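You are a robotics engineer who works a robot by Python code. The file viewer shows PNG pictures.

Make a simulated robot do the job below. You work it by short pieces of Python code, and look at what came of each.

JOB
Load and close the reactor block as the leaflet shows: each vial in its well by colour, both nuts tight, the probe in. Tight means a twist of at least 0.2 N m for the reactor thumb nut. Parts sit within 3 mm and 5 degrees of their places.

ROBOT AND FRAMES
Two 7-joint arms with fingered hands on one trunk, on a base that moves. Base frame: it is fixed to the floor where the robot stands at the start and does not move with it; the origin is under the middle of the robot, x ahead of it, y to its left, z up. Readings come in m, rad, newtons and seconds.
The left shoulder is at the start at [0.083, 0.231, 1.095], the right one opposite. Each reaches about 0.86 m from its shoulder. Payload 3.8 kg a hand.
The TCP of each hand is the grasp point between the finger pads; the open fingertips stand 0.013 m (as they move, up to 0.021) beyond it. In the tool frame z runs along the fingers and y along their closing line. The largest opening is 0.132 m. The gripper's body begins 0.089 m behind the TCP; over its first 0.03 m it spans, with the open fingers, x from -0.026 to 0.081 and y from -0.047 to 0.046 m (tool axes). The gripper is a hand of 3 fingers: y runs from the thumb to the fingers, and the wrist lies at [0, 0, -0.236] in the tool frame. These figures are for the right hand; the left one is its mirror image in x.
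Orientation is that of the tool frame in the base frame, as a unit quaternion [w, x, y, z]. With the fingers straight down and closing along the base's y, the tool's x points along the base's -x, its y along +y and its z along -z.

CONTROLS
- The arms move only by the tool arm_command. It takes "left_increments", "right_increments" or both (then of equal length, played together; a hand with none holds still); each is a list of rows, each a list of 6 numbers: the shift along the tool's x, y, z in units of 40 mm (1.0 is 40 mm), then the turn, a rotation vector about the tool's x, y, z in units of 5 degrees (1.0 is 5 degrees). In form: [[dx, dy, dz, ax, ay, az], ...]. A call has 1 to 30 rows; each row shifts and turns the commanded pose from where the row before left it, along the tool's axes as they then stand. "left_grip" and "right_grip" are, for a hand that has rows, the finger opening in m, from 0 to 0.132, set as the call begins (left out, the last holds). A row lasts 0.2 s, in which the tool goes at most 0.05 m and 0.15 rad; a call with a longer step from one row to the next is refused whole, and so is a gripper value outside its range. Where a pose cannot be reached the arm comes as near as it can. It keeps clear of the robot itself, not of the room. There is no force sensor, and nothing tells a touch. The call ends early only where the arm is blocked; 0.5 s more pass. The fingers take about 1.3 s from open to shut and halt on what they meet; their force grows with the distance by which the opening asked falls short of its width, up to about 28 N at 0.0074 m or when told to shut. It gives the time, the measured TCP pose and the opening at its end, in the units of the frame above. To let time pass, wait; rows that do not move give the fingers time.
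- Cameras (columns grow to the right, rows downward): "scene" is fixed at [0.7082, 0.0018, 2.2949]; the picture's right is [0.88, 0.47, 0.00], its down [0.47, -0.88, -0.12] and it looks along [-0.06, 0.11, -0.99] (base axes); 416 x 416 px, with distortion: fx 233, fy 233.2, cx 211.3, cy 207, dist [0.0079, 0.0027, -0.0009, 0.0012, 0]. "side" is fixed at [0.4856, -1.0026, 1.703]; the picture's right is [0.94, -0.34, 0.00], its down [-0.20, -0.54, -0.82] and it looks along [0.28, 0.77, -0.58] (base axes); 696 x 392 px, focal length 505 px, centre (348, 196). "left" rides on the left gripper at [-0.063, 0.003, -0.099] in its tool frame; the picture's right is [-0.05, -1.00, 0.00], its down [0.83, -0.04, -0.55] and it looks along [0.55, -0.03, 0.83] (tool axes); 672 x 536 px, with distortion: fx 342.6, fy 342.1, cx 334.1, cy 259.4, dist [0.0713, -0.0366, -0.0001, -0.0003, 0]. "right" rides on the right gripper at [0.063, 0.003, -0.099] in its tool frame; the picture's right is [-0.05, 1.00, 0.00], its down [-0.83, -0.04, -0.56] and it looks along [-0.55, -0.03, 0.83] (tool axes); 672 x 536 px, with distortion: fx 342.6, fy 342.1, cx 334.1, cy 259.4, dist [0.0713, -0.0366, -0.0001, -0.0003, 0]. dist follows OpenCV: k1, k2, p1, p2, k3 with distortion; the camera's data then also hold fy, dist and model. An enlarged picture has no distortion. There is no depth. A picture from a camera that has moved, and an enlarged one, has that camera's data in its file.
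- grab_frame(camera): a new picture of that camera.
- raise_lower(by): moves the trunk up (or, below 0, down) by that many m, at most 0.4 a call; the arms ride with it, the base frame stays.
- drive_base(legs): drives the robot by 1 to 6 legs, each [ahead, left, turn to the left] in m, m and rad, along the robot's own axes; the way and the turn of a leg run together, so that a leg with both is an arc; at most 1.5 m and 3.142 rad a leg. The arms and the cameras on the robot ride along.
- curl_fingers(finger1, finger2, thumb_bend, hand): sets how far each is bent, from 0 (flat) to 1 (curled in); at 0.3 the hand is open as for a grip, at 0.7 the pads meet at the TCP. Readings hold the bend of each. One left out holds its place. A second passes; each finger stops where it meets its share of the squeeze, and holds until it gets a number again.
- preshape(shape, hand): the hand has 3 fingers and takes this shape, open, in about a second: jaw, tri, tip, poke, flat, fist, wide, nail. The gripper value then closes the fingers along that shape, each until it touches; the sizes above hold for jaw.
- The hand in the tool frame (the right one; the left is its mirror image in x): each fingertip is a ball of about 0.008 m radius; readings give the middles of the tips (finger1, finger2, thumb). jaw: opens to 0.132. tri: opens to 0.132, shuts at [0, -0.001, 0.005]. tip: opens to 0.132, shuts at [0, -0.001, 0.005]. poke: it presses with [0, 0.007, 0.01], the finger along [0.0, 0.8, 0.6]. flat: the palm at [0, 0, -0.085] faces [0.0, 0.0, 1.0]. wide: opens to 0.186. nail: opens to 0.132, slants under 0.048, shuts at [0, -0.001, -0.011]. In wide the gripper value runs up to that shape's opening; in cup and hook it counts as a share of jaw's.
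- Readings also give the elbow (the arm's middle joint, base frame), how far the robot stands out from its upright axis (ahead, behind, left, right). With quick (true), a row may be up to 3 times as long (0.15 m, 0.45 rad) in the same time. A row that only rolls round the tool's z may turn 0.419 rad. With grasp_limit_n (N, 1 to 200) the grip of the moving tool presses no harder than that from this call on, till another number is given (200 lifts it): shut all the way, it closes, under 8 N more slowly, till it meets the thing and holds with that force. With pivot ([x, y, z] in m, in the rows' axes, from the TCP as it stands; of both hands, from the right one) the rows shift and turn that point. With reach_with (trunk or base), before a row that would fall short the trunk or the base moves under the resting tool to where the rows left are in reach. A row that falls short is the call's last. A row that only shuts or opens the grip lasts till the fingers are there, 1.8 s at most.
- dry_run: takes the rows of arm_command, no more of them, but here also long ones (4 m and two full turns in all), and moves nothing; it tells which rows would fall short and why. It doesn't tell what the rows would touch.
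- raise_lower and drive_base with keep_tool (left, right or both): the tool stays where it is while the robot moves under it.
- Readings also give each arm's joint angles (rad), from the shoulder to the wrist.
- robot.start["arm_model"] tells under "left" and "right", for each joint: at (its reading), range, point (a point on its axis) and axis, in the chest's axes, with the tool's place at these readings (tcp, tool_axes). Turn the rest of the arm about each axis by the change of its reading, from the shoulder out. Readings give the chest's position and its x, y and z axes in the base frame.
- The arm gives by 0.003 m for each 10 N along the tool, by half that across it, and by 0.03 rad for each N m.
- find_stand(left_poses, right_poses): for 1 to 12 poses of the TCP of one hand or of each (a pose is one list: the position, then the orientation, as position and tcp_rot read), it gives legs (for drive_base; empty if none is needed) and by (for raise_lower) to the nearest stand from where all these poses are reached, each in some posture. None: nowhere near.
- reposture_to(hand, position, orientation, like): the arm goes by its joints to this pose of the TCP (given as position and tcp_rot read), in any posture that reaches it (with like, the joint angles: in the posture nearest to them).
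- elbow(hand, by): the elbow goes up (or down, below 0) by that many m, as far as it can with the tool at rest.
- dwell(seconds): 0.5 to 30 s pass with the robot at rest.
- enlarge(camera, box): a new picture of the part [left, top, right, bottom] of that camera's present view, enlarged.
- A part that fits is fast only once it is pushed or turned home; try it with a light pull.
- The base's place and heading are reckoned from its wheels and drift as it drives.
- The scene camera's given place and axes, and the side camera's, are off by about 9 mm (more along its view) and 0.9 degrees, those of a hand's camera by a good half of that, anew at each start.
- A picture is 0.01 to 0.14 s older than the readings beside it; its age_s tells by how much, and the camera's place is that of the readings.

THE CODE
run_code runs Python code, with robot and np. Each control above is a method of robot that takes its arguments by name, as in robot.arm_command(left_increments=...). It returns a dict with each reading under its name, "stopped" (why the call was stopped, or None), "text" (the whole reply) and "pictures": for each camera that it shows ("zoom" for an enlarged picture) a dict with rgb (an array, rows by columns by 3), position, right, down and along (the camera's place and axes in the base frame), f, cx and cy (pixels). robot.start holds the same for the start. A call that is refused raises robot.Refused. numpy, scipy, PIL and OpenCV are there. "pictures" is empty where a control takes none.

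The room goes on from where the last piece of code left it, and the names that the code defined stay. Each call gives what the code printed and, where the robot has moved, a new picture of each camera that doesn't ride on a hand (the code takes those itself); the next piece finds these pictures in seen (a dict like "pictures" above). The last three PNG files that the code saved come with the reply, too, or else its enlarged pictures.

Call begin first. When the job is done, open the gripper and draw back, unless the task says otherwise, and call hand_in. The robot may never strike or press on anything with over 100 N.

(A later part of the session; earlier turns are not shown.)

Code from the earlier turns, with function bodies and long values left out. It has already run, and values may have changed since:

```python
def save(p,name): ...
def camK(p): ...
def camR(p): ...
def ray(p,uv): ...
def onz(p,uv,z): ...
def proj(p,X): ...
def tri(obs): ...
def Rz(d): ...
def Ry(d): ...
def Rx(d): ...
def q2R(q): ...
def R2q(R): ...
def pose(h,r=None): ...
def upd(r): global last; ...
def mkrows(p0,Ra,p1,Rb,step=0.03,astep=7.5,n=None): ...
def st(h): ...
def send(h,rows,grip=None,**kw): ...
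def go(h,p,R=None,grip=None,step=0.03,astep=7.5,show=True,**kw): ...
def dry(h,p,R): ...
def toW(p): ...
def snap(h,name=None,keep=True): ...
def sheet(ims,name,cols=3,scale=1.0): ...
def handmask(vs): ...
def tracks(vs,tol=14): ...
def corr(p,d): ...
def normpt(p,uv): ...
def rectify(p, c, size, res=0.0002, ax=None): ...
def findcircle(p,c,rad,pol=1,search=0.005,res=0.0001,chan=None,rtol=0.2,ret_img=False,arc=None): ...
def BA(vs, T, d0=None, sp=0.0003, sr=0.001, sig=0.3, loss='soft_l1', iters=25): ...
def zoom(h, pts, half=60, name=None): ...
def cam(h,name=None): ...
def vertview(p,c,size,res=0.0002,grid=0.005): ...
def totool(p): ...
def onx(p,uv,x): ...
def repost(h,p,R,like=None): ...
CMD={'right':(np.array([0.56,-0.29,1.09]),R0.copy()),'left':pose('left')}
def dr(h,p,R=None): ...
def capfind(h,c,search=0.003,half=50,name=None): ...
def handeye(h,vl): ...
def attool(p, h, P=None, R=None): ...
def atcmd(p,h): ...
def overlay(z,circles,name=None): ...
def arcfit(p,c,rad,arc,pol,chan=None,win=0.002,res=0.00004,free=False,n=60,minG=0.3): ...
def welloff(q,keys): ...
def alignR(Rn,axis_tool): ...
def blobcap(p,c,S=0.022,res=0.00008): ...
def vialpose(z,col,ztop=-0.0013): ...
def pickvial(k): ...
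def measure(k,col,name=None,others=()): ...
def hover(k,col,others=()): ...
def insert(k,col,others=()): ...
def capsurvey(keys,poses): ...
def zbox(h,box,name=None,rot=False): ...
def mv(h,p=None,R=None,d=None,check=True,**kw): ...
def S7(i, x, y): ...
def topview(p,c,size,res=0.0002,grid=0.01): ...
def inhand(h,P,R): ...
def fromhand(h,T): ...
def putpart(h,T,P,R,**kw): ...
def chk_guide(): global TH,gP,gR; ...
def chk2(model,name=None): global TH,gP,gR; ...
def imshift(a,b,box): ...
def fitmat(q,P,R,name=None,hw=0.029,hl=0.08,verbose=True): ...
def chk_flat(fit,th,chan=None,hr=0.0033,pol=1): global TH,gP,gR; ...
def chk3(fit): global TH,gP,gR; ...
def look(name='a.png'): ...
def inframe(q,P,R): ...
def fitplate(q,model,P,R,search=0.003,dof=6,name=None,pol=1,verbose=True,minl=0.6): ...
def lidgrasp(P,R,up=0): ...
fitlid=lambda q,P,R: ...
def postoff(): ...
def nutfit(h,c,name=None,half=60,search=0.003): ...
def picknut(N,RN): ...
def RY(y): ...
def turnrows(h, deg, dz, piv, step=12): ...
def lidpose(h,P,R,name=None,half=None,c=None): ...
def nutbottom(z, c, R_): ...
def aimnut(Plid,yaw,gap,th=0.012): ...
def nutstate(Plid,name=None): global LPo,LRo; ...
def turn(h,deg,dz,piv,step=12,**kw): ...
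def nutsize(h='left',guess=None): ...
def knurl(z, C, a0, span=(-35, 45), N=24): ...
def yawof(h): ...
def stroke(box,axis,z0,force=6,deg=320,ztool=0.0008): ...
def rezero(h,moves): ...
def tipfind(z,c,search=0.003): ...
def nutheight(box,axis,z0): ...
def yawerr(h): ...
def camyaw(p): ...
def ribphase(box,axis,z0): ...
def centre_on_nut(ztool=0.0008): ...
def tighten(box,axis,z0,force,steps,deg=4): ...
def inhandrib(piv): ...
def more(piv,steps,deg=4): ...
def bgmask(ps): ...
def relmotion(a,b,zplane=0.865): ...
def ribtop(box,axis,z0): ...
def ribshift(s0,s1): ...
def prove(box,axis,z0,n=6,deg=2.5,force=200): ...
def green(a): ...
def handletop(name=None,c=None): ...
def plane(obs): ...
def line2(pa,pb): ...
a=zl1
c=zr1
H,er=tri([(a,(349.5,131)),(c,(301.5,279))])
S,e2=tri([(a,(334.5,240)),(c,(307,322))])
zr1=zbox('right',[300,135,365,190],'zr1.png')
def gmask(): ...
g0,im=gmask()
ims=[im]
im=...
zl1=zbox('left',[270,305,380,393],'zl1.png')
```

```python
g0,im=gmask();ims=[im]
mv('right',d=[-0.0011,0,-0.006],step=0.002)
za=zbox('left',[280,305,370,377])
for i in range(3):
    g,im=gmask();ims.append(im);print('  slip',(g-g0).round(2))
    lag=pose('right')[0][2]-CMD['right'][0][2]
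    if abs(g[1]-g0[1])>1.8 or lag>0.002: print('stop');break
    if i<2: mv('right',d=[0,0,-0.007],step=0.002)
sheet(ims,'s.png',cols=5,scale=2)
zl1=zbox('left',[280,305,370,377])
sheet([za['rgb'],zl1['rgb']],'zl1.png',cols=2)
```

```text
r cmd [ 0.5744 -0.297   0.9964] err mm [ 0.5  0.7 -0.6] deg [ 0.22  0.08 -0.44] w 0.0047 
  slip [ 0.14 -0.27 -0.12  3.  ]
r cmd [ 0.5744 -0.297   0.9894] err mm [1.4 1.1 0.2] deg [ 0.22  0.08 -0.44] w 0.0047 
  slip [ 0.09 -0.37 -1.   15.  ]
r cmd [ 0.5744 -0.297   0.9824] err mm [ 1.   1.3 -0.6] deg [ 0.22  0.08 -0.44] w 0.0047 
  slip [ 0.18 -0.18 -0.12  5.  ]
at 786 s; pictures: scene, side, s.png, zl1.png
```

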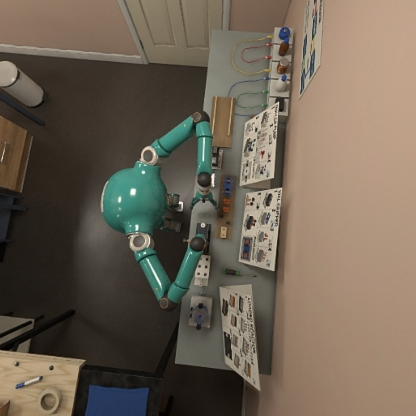

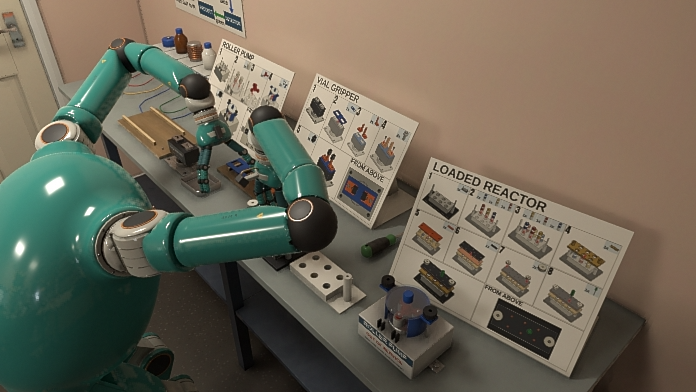

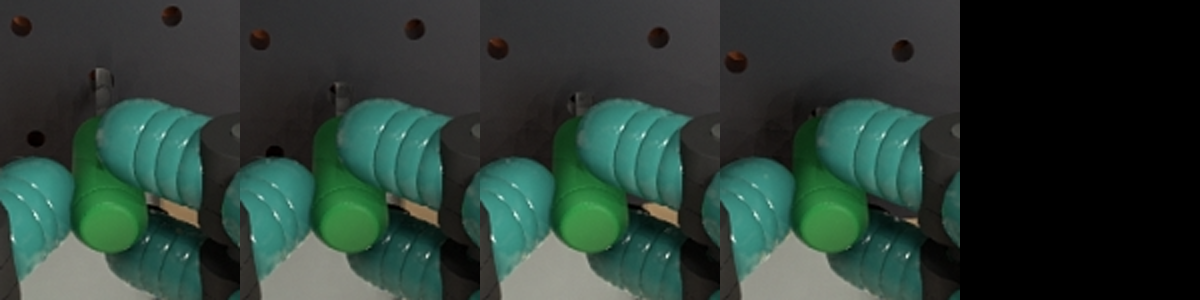

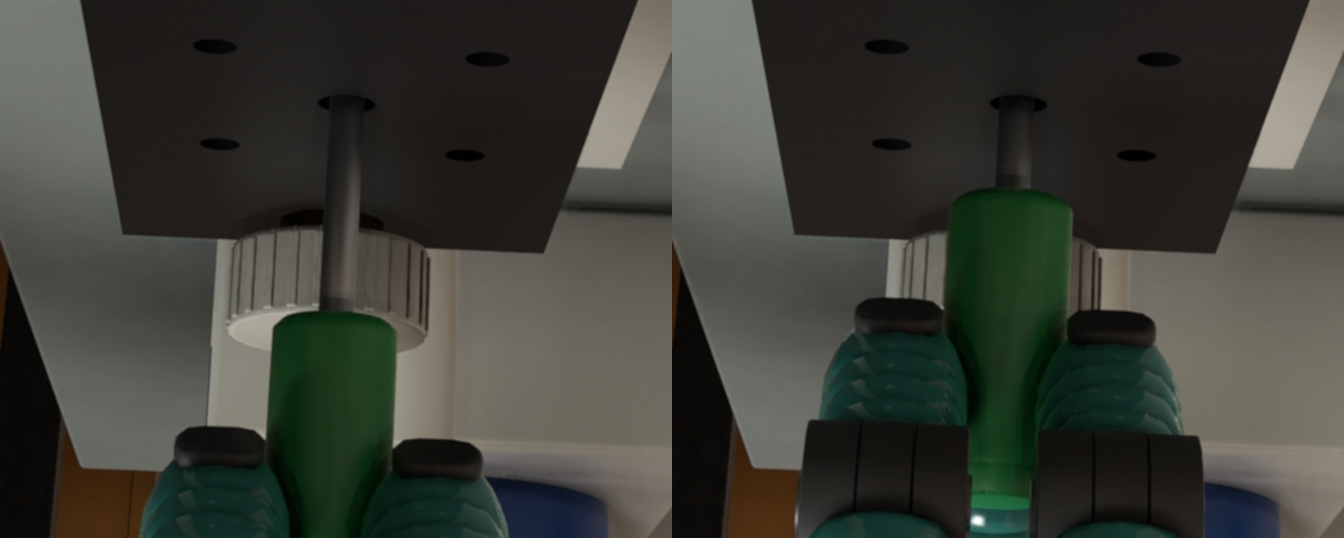

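```python
g0,im=gmask();ims=[im];zs=[]
for dz,dv in ((0.005,-0.0004),(0.004,0),(0.002,0)):
    mv('right',d=[0,dv,-dz],step=0.0015)
    g,im=gmask();ims.append(im);print('  slip',(g-g0).round(2))
    zs.append(zbox('left',[295,305,365,361])['rgb'])
    lag=pose('right')[0][2]-CMD['right'][0][2]
    if abs(g[1]-g0[1])>1.8 or lag>0.002: print('stop');break
sheet(ims,'s.png',cols=5,scale=2)
sheet(zs,'zl1.png',cols=3,scale=0.68)
```

```text
r cmd [ 0.5744 -0.2974  0.9774] err mm [1.6 1.9 1.1] deg [ 0.22  0.08 -0.44] w 0.0047 
  slip [ 0.    0.07  0.   -2.  ]
r cmd [ 0.5744 -0.2974  0.9734] err mm [-0.4  1.4  1.5] deg [ 0.22  0.08 -0.44] w 0.0047 
  slip [  0.07   0.4    0.   -29.  ]
r cmd [ 0.5744 -0.2974  0.9714] err mm [0.2 1.4 1. ] deg [ 0.22  0.08 -0.44] w 0.0047 
  slip [  0.17   0.91   0.   -47.  ]
at 789 s; pictures: scene, side, s.png, zl1.png
```

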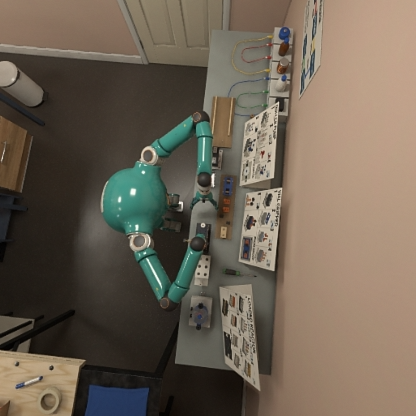

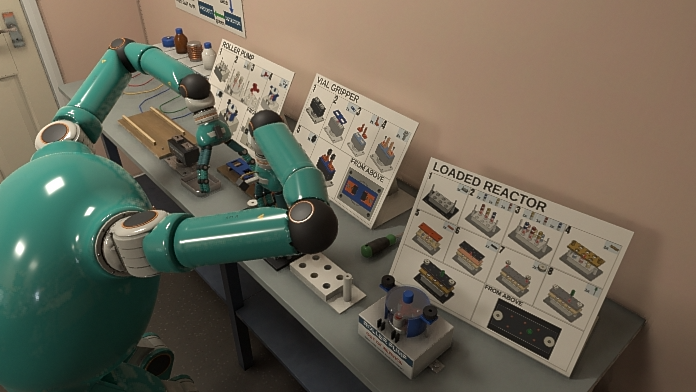

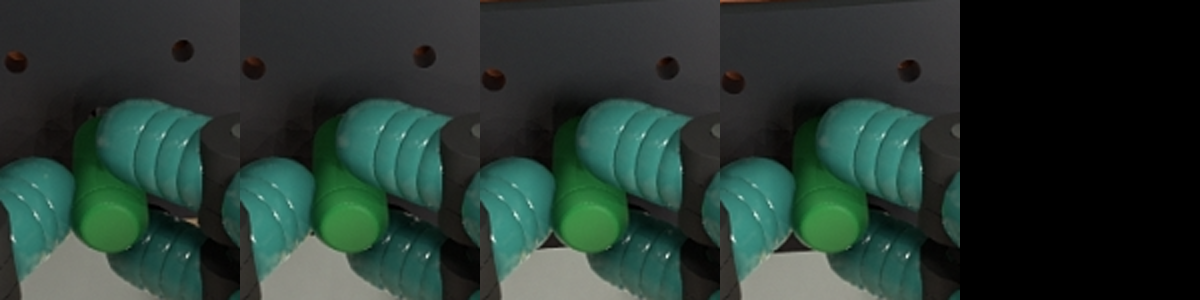

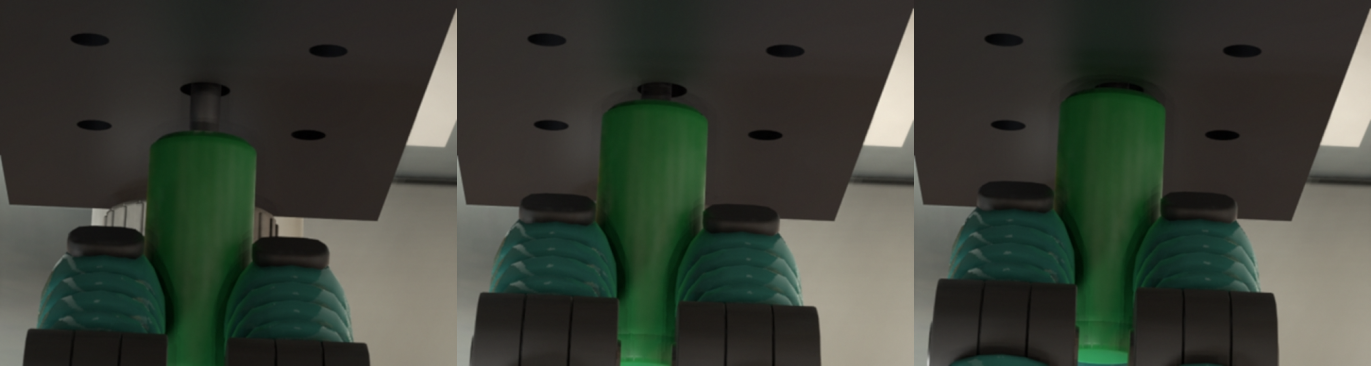

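```python
ims=[];zs=[]
for dz,du in ((0.0015,0.0003),(0.0015,0),(0.001,0)):
    mv('right',d=[du,0,-dz],step=0.001)
    g,im=gmask();ims.append(im);print('  slip',(g-g0).round(2))
    zs.append(zbox('left',[305,308,350,344])['rgb'])
    lag=pose('right')[0][2]-CMD['right'][0][2]
    if abs(g[1]-g0[1])>3 or lag>0.003: print('stop');break
sheet(ims,'s.png',cols=5,scale=2)
sheet([np.clip(z*1.8,0,255).astype(np.uint8) for z in zs],'zl1.png',cols=3,scale=0.68)
```

```text
r cmd [ 0.5747 -0.2974  0.9699] err mm [-0.8  1.3  0.9] deg [ 0.22  0.08 -0.44] w 0.0047 
  slip [  0.42   1.68  -0.69 -86.  ]
r cmd [ 0.5747 -0.2974  0.9684] err mm [-0.8  1.3  2. ] deg [ 0.22  0.08 -0.44] w 0.0045 
  slip [  1.27   2.13   0.13 -51.  ]
r cmd [ 0.5747 -0.2974  0.9674] err mm [0.9 1.2 3.1] deg [ 0.22  0.08 -0.44] w 0.0049 
  slip [  1.77   3.72   1.36 -97.  ]
stop
at 790 s; pictures: scene, side, s.png, zl1.png
```

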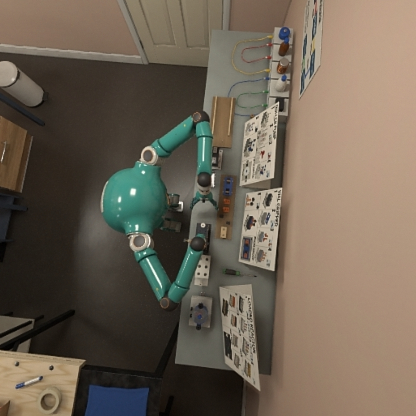

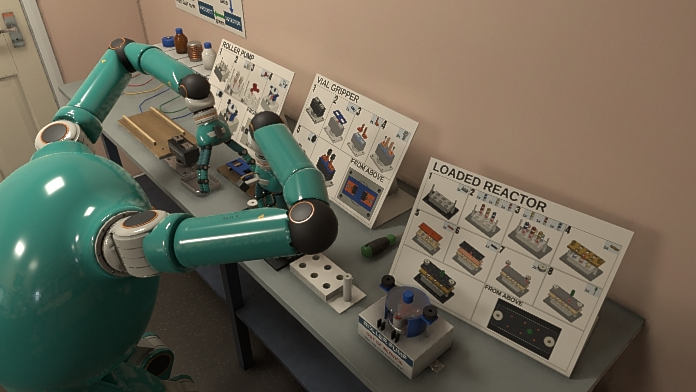

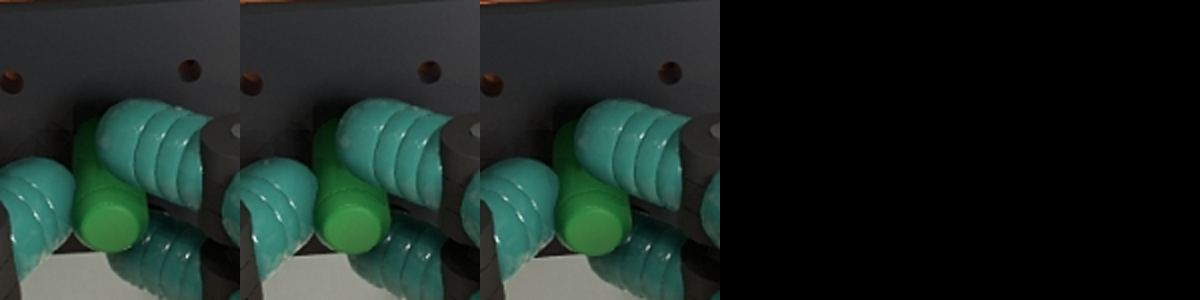

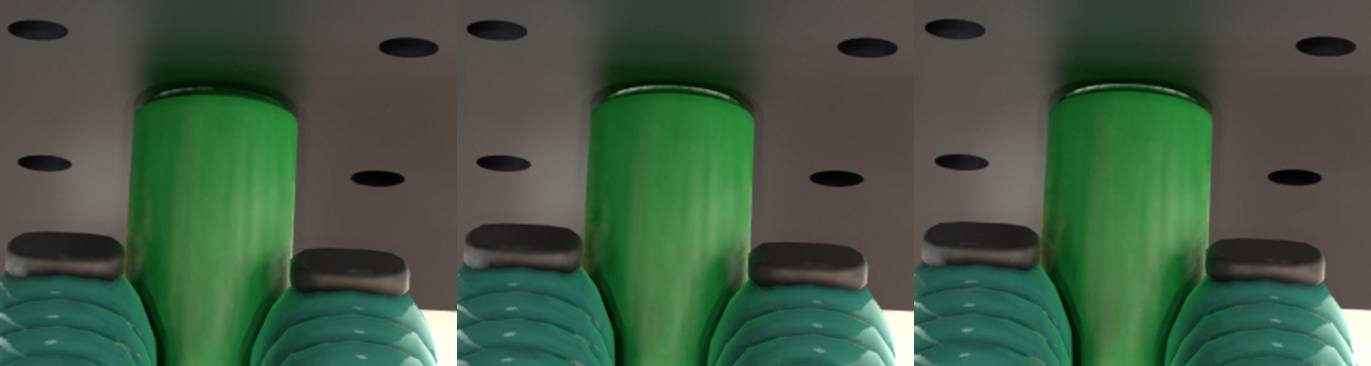

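```python
mv('right',d=[0,0,0.002],step=0.001)
mv('right',d=[0,0,0.0005],grip=0.02,n=5)
g,im=gmask()
z1=zbox('left',[285,300,375,372])
q=cam('right','r.png')
save(z1,'zl1.png')
```

```text
r cmd [ 0.5747 -0.2974  0.9694] err mm [0.8 1.  1.5] deg [ 0.22  0.08 -0.44] w 0.0049 
r cmd [ 0.5747 -0.2974  0.9699] err mm [1.5 2.4 1.9] deg [ 0.22  0.08 -0.44] w 0.0201
at 793 s; pictures: scene, side, r.png, zl1.png
```

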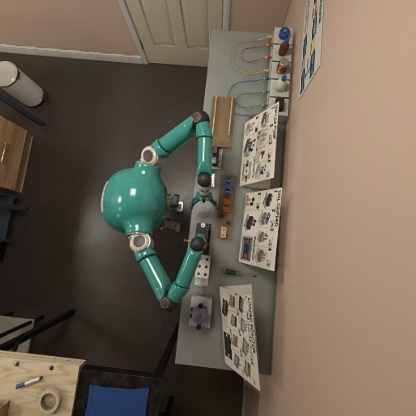

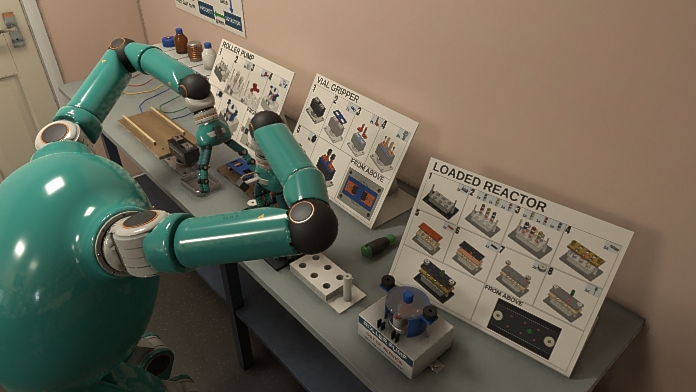

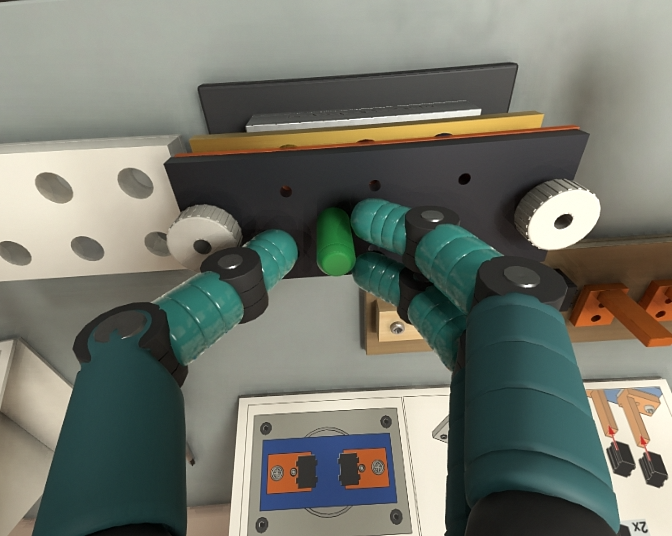

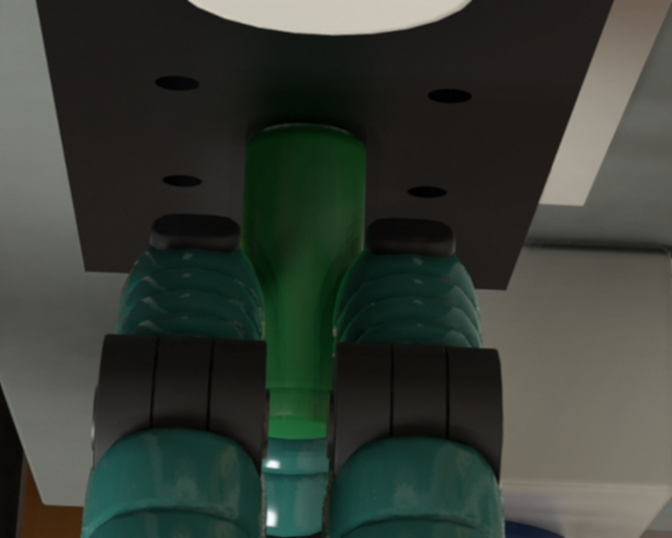

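```python
mv('right',d=[0,0,0.035],step=0.006)
mv('right',p=[0.60,-0.28,1.05],R=RY(0),grip=0.13)
q=cam('right','r.png')
zr=zoom('right',np.array([0.576,-0.274,0.94]),half=110,name='zr.png')
zl=zoom('left',np.array([0.576,-0.274,0.945]),half=70,name='zl.png')
```

```text
r cmd [ 0.5747 -0.2974  1.0049] err mm [-0.5  2.   0.6] deg [ 0.22  0.08 -0.44] w 0.0201 
r cmd [ 0.6  -0.28  1.05] err mm [-0.1  2.1  1.1] deg [ 0.36  0.05 -0.56] w 0.1008
at 796 s; pictures: scene, side, r.png, zr.png, zl.png
```

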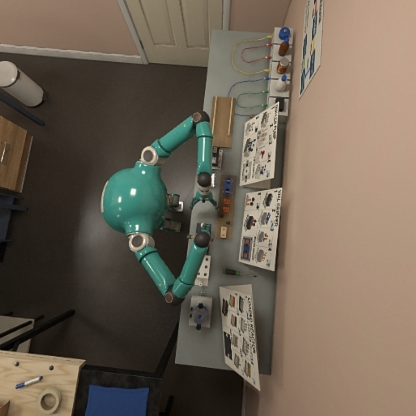

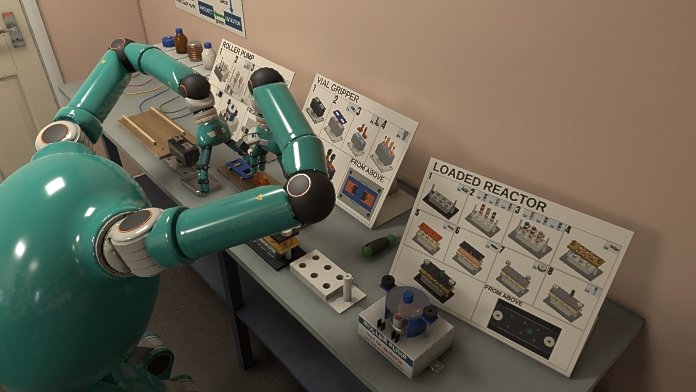

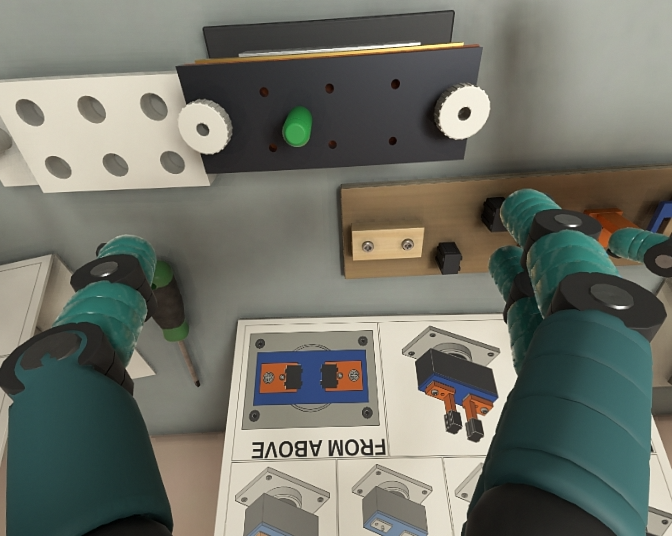

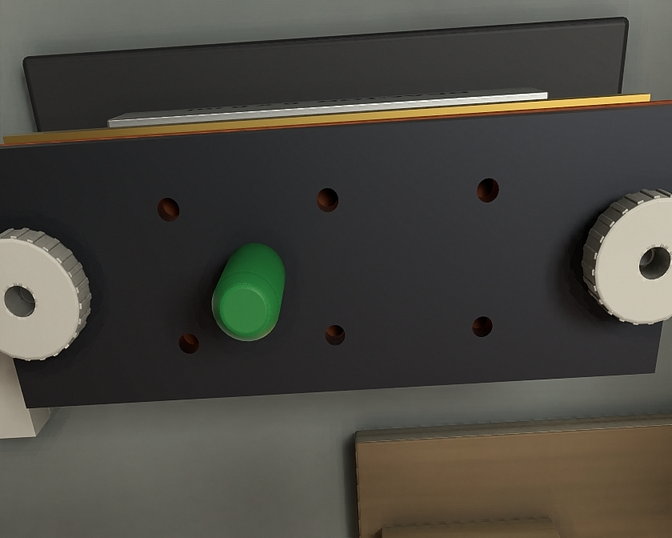

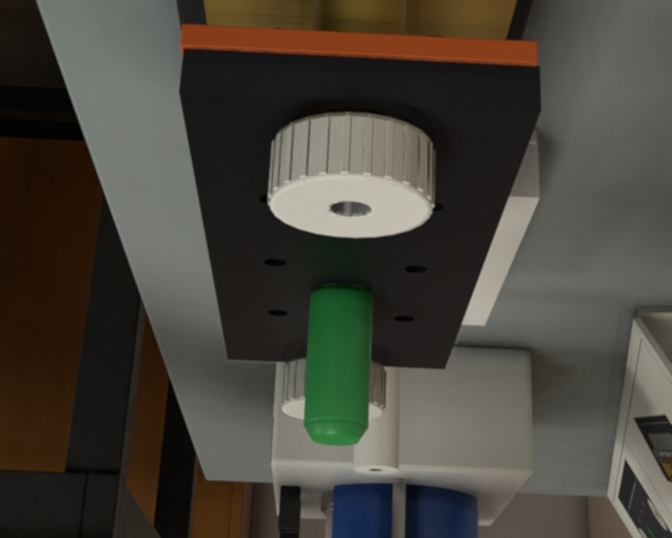

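```python
mv('right',p=[0.49,-0.275,1.03],R=RY(0))
try:
    mv('right',p=[0.48,-0.275,0.95],R=Ry(-30)@RY(0))
except Exception as e: print(e)
zf=zoom('right',np.array([0.565,-0.274,0.92]),half=150)
save(zf['rgb'][::-1,::-1].copy(),'front.png')
zs=zbox('side',[385,150,640,380],'leaf.png')
st('right')
```

```text
r cmd [ 0.49  -0.275  1.03 ] err mm [1.2 2.7 1.6] deg [ 0.43 -0.2  -0.56] w 0.1295 
dry run: right hand would fall short: row 2, 3, 4 (row 2: joint 4 at its end (1 is at the shoulder); short by 0.019 m and 0.122 rad; the last pose is in reach with the trunk moved by -0.15 m; with reach_with the robot looks for a place from which the rows are in reach)
right fingertips at the last pose, as now bent (base frame): [[0.513, -0.005, 0.941], [0.532, 0.003, 0.953], [0.577, -0.137, 0.947]]
right p [ 0.4912 -0.2723  1.0316] yaw,pitch,roll [-0.56 -0.2   0.43] w 0.1295 q [2.262, 1.415, -1.016, 2.379, 2.243, -1.71, 0.014] t 797.3
at 797 s; pictures: scene, side, front.png, leaf.png
```

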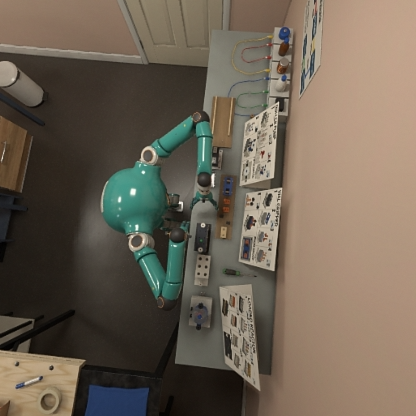

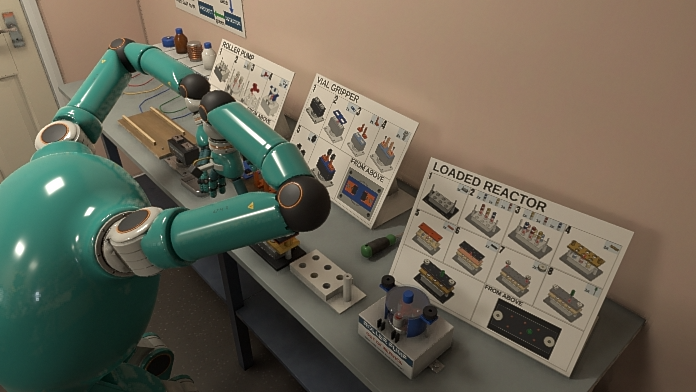

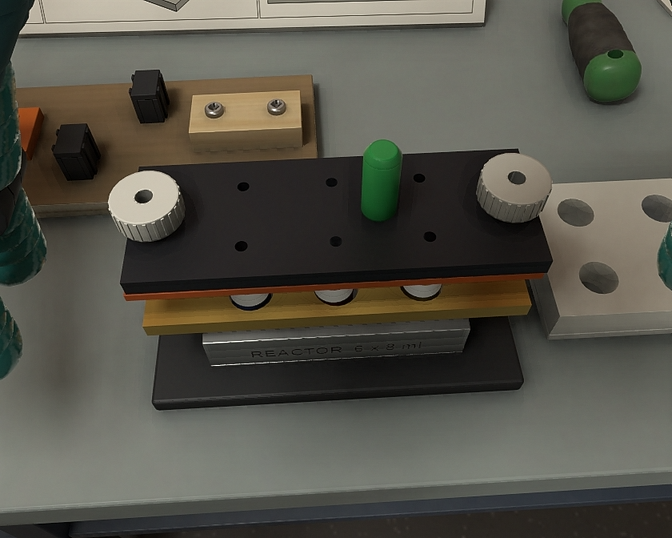

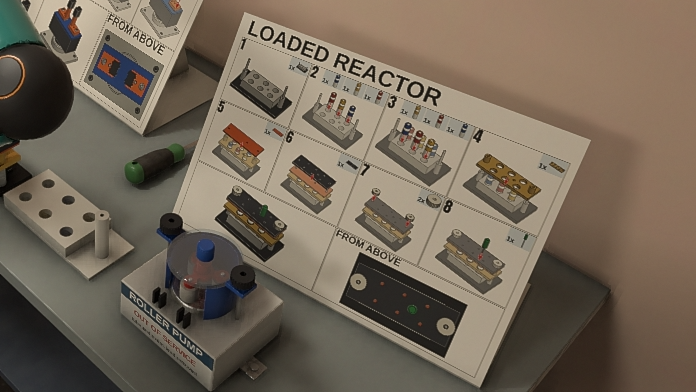

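```python
mv('left',p=[0.53,0.0,1.05],R=RY(90))
mv('right',p=[0.49,-0.45,1.05])
za=zbox('side',[405,250,475,310]);zb=zbox('side',[235,190,320,275])
sheet([za['rgb'],zb['rgb']],'cmp.png',cols=2) if za['rgb'].shape==zb['rgb'].shape else (save(za,'a.png'),save(zb,'b.png'))
st('left');st('right')
```

```text
l cmd [0.53 0.   1.05] err mm [ 0.9  0.4 -0.5] deg [-0.16  0.03  0.08] w 0.1295 
r cmd [ 0.49 -0.45  1.05] err mm [0.  2.4 0.2] deg [ 0.49  0.14 -0.56] w 0.1295 
left p [0.5307 0.0002 1.0492] yaw,pitch,roll [90.08  0.03 -0.16] w 0.1295 q [2.608, 1.197, -1.433, 2.152, -0.901, 1.567, 1.511] t 800.4
right p [ 0.49   -0.4476  1.0502] yaw,pitch,roll [-0.56  0.13  0.49] w 0.1295 q [2.098, 2.047, -0.988, 2.267, 2.229, -1.868, -0.716] t 800.4
at 800 s; pictures: scene, side, cmp.png
```

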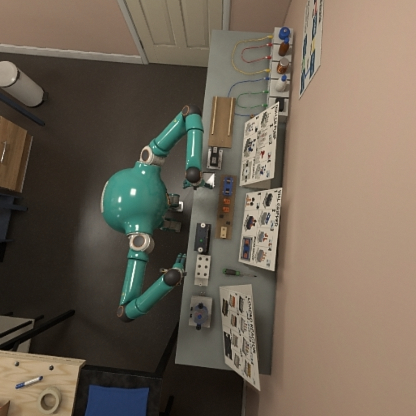

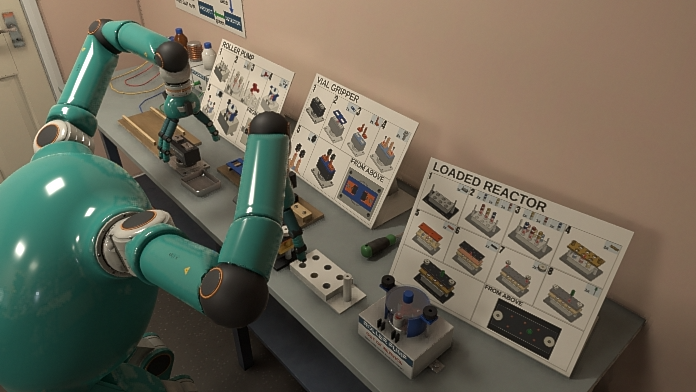

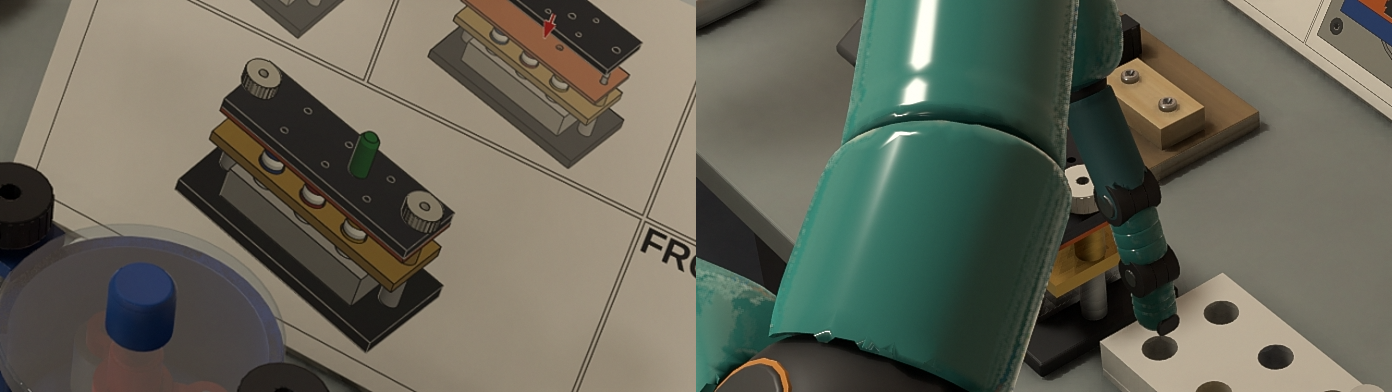

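```python
robot.dwell(seconds=3)
z1=zoom('right',np.array([0.575,-0.274,0.92]),half=110)
z2=zoom('left',np.array([0.575,-0.274,0.92]),half=70)
sheet([z1['rgb'][::-1,::-1].copy(),z2['rgb'][::-1,::-1].copy()],'final.png',cols=2)
```

```text
at 803 s; pictures: scene, side, final.png
```

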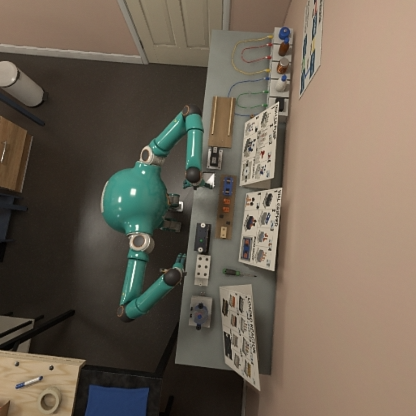

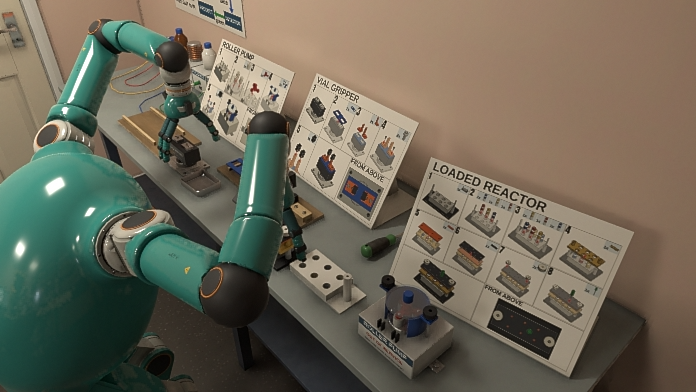

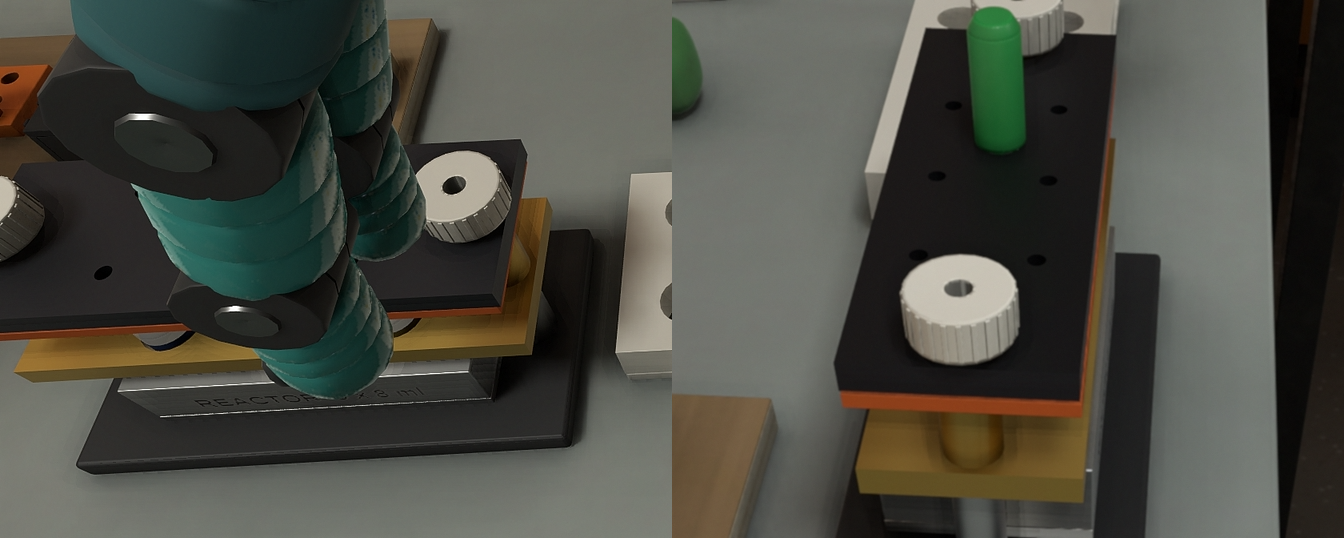

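Request:
hand_in()

```text
Handed in.
```

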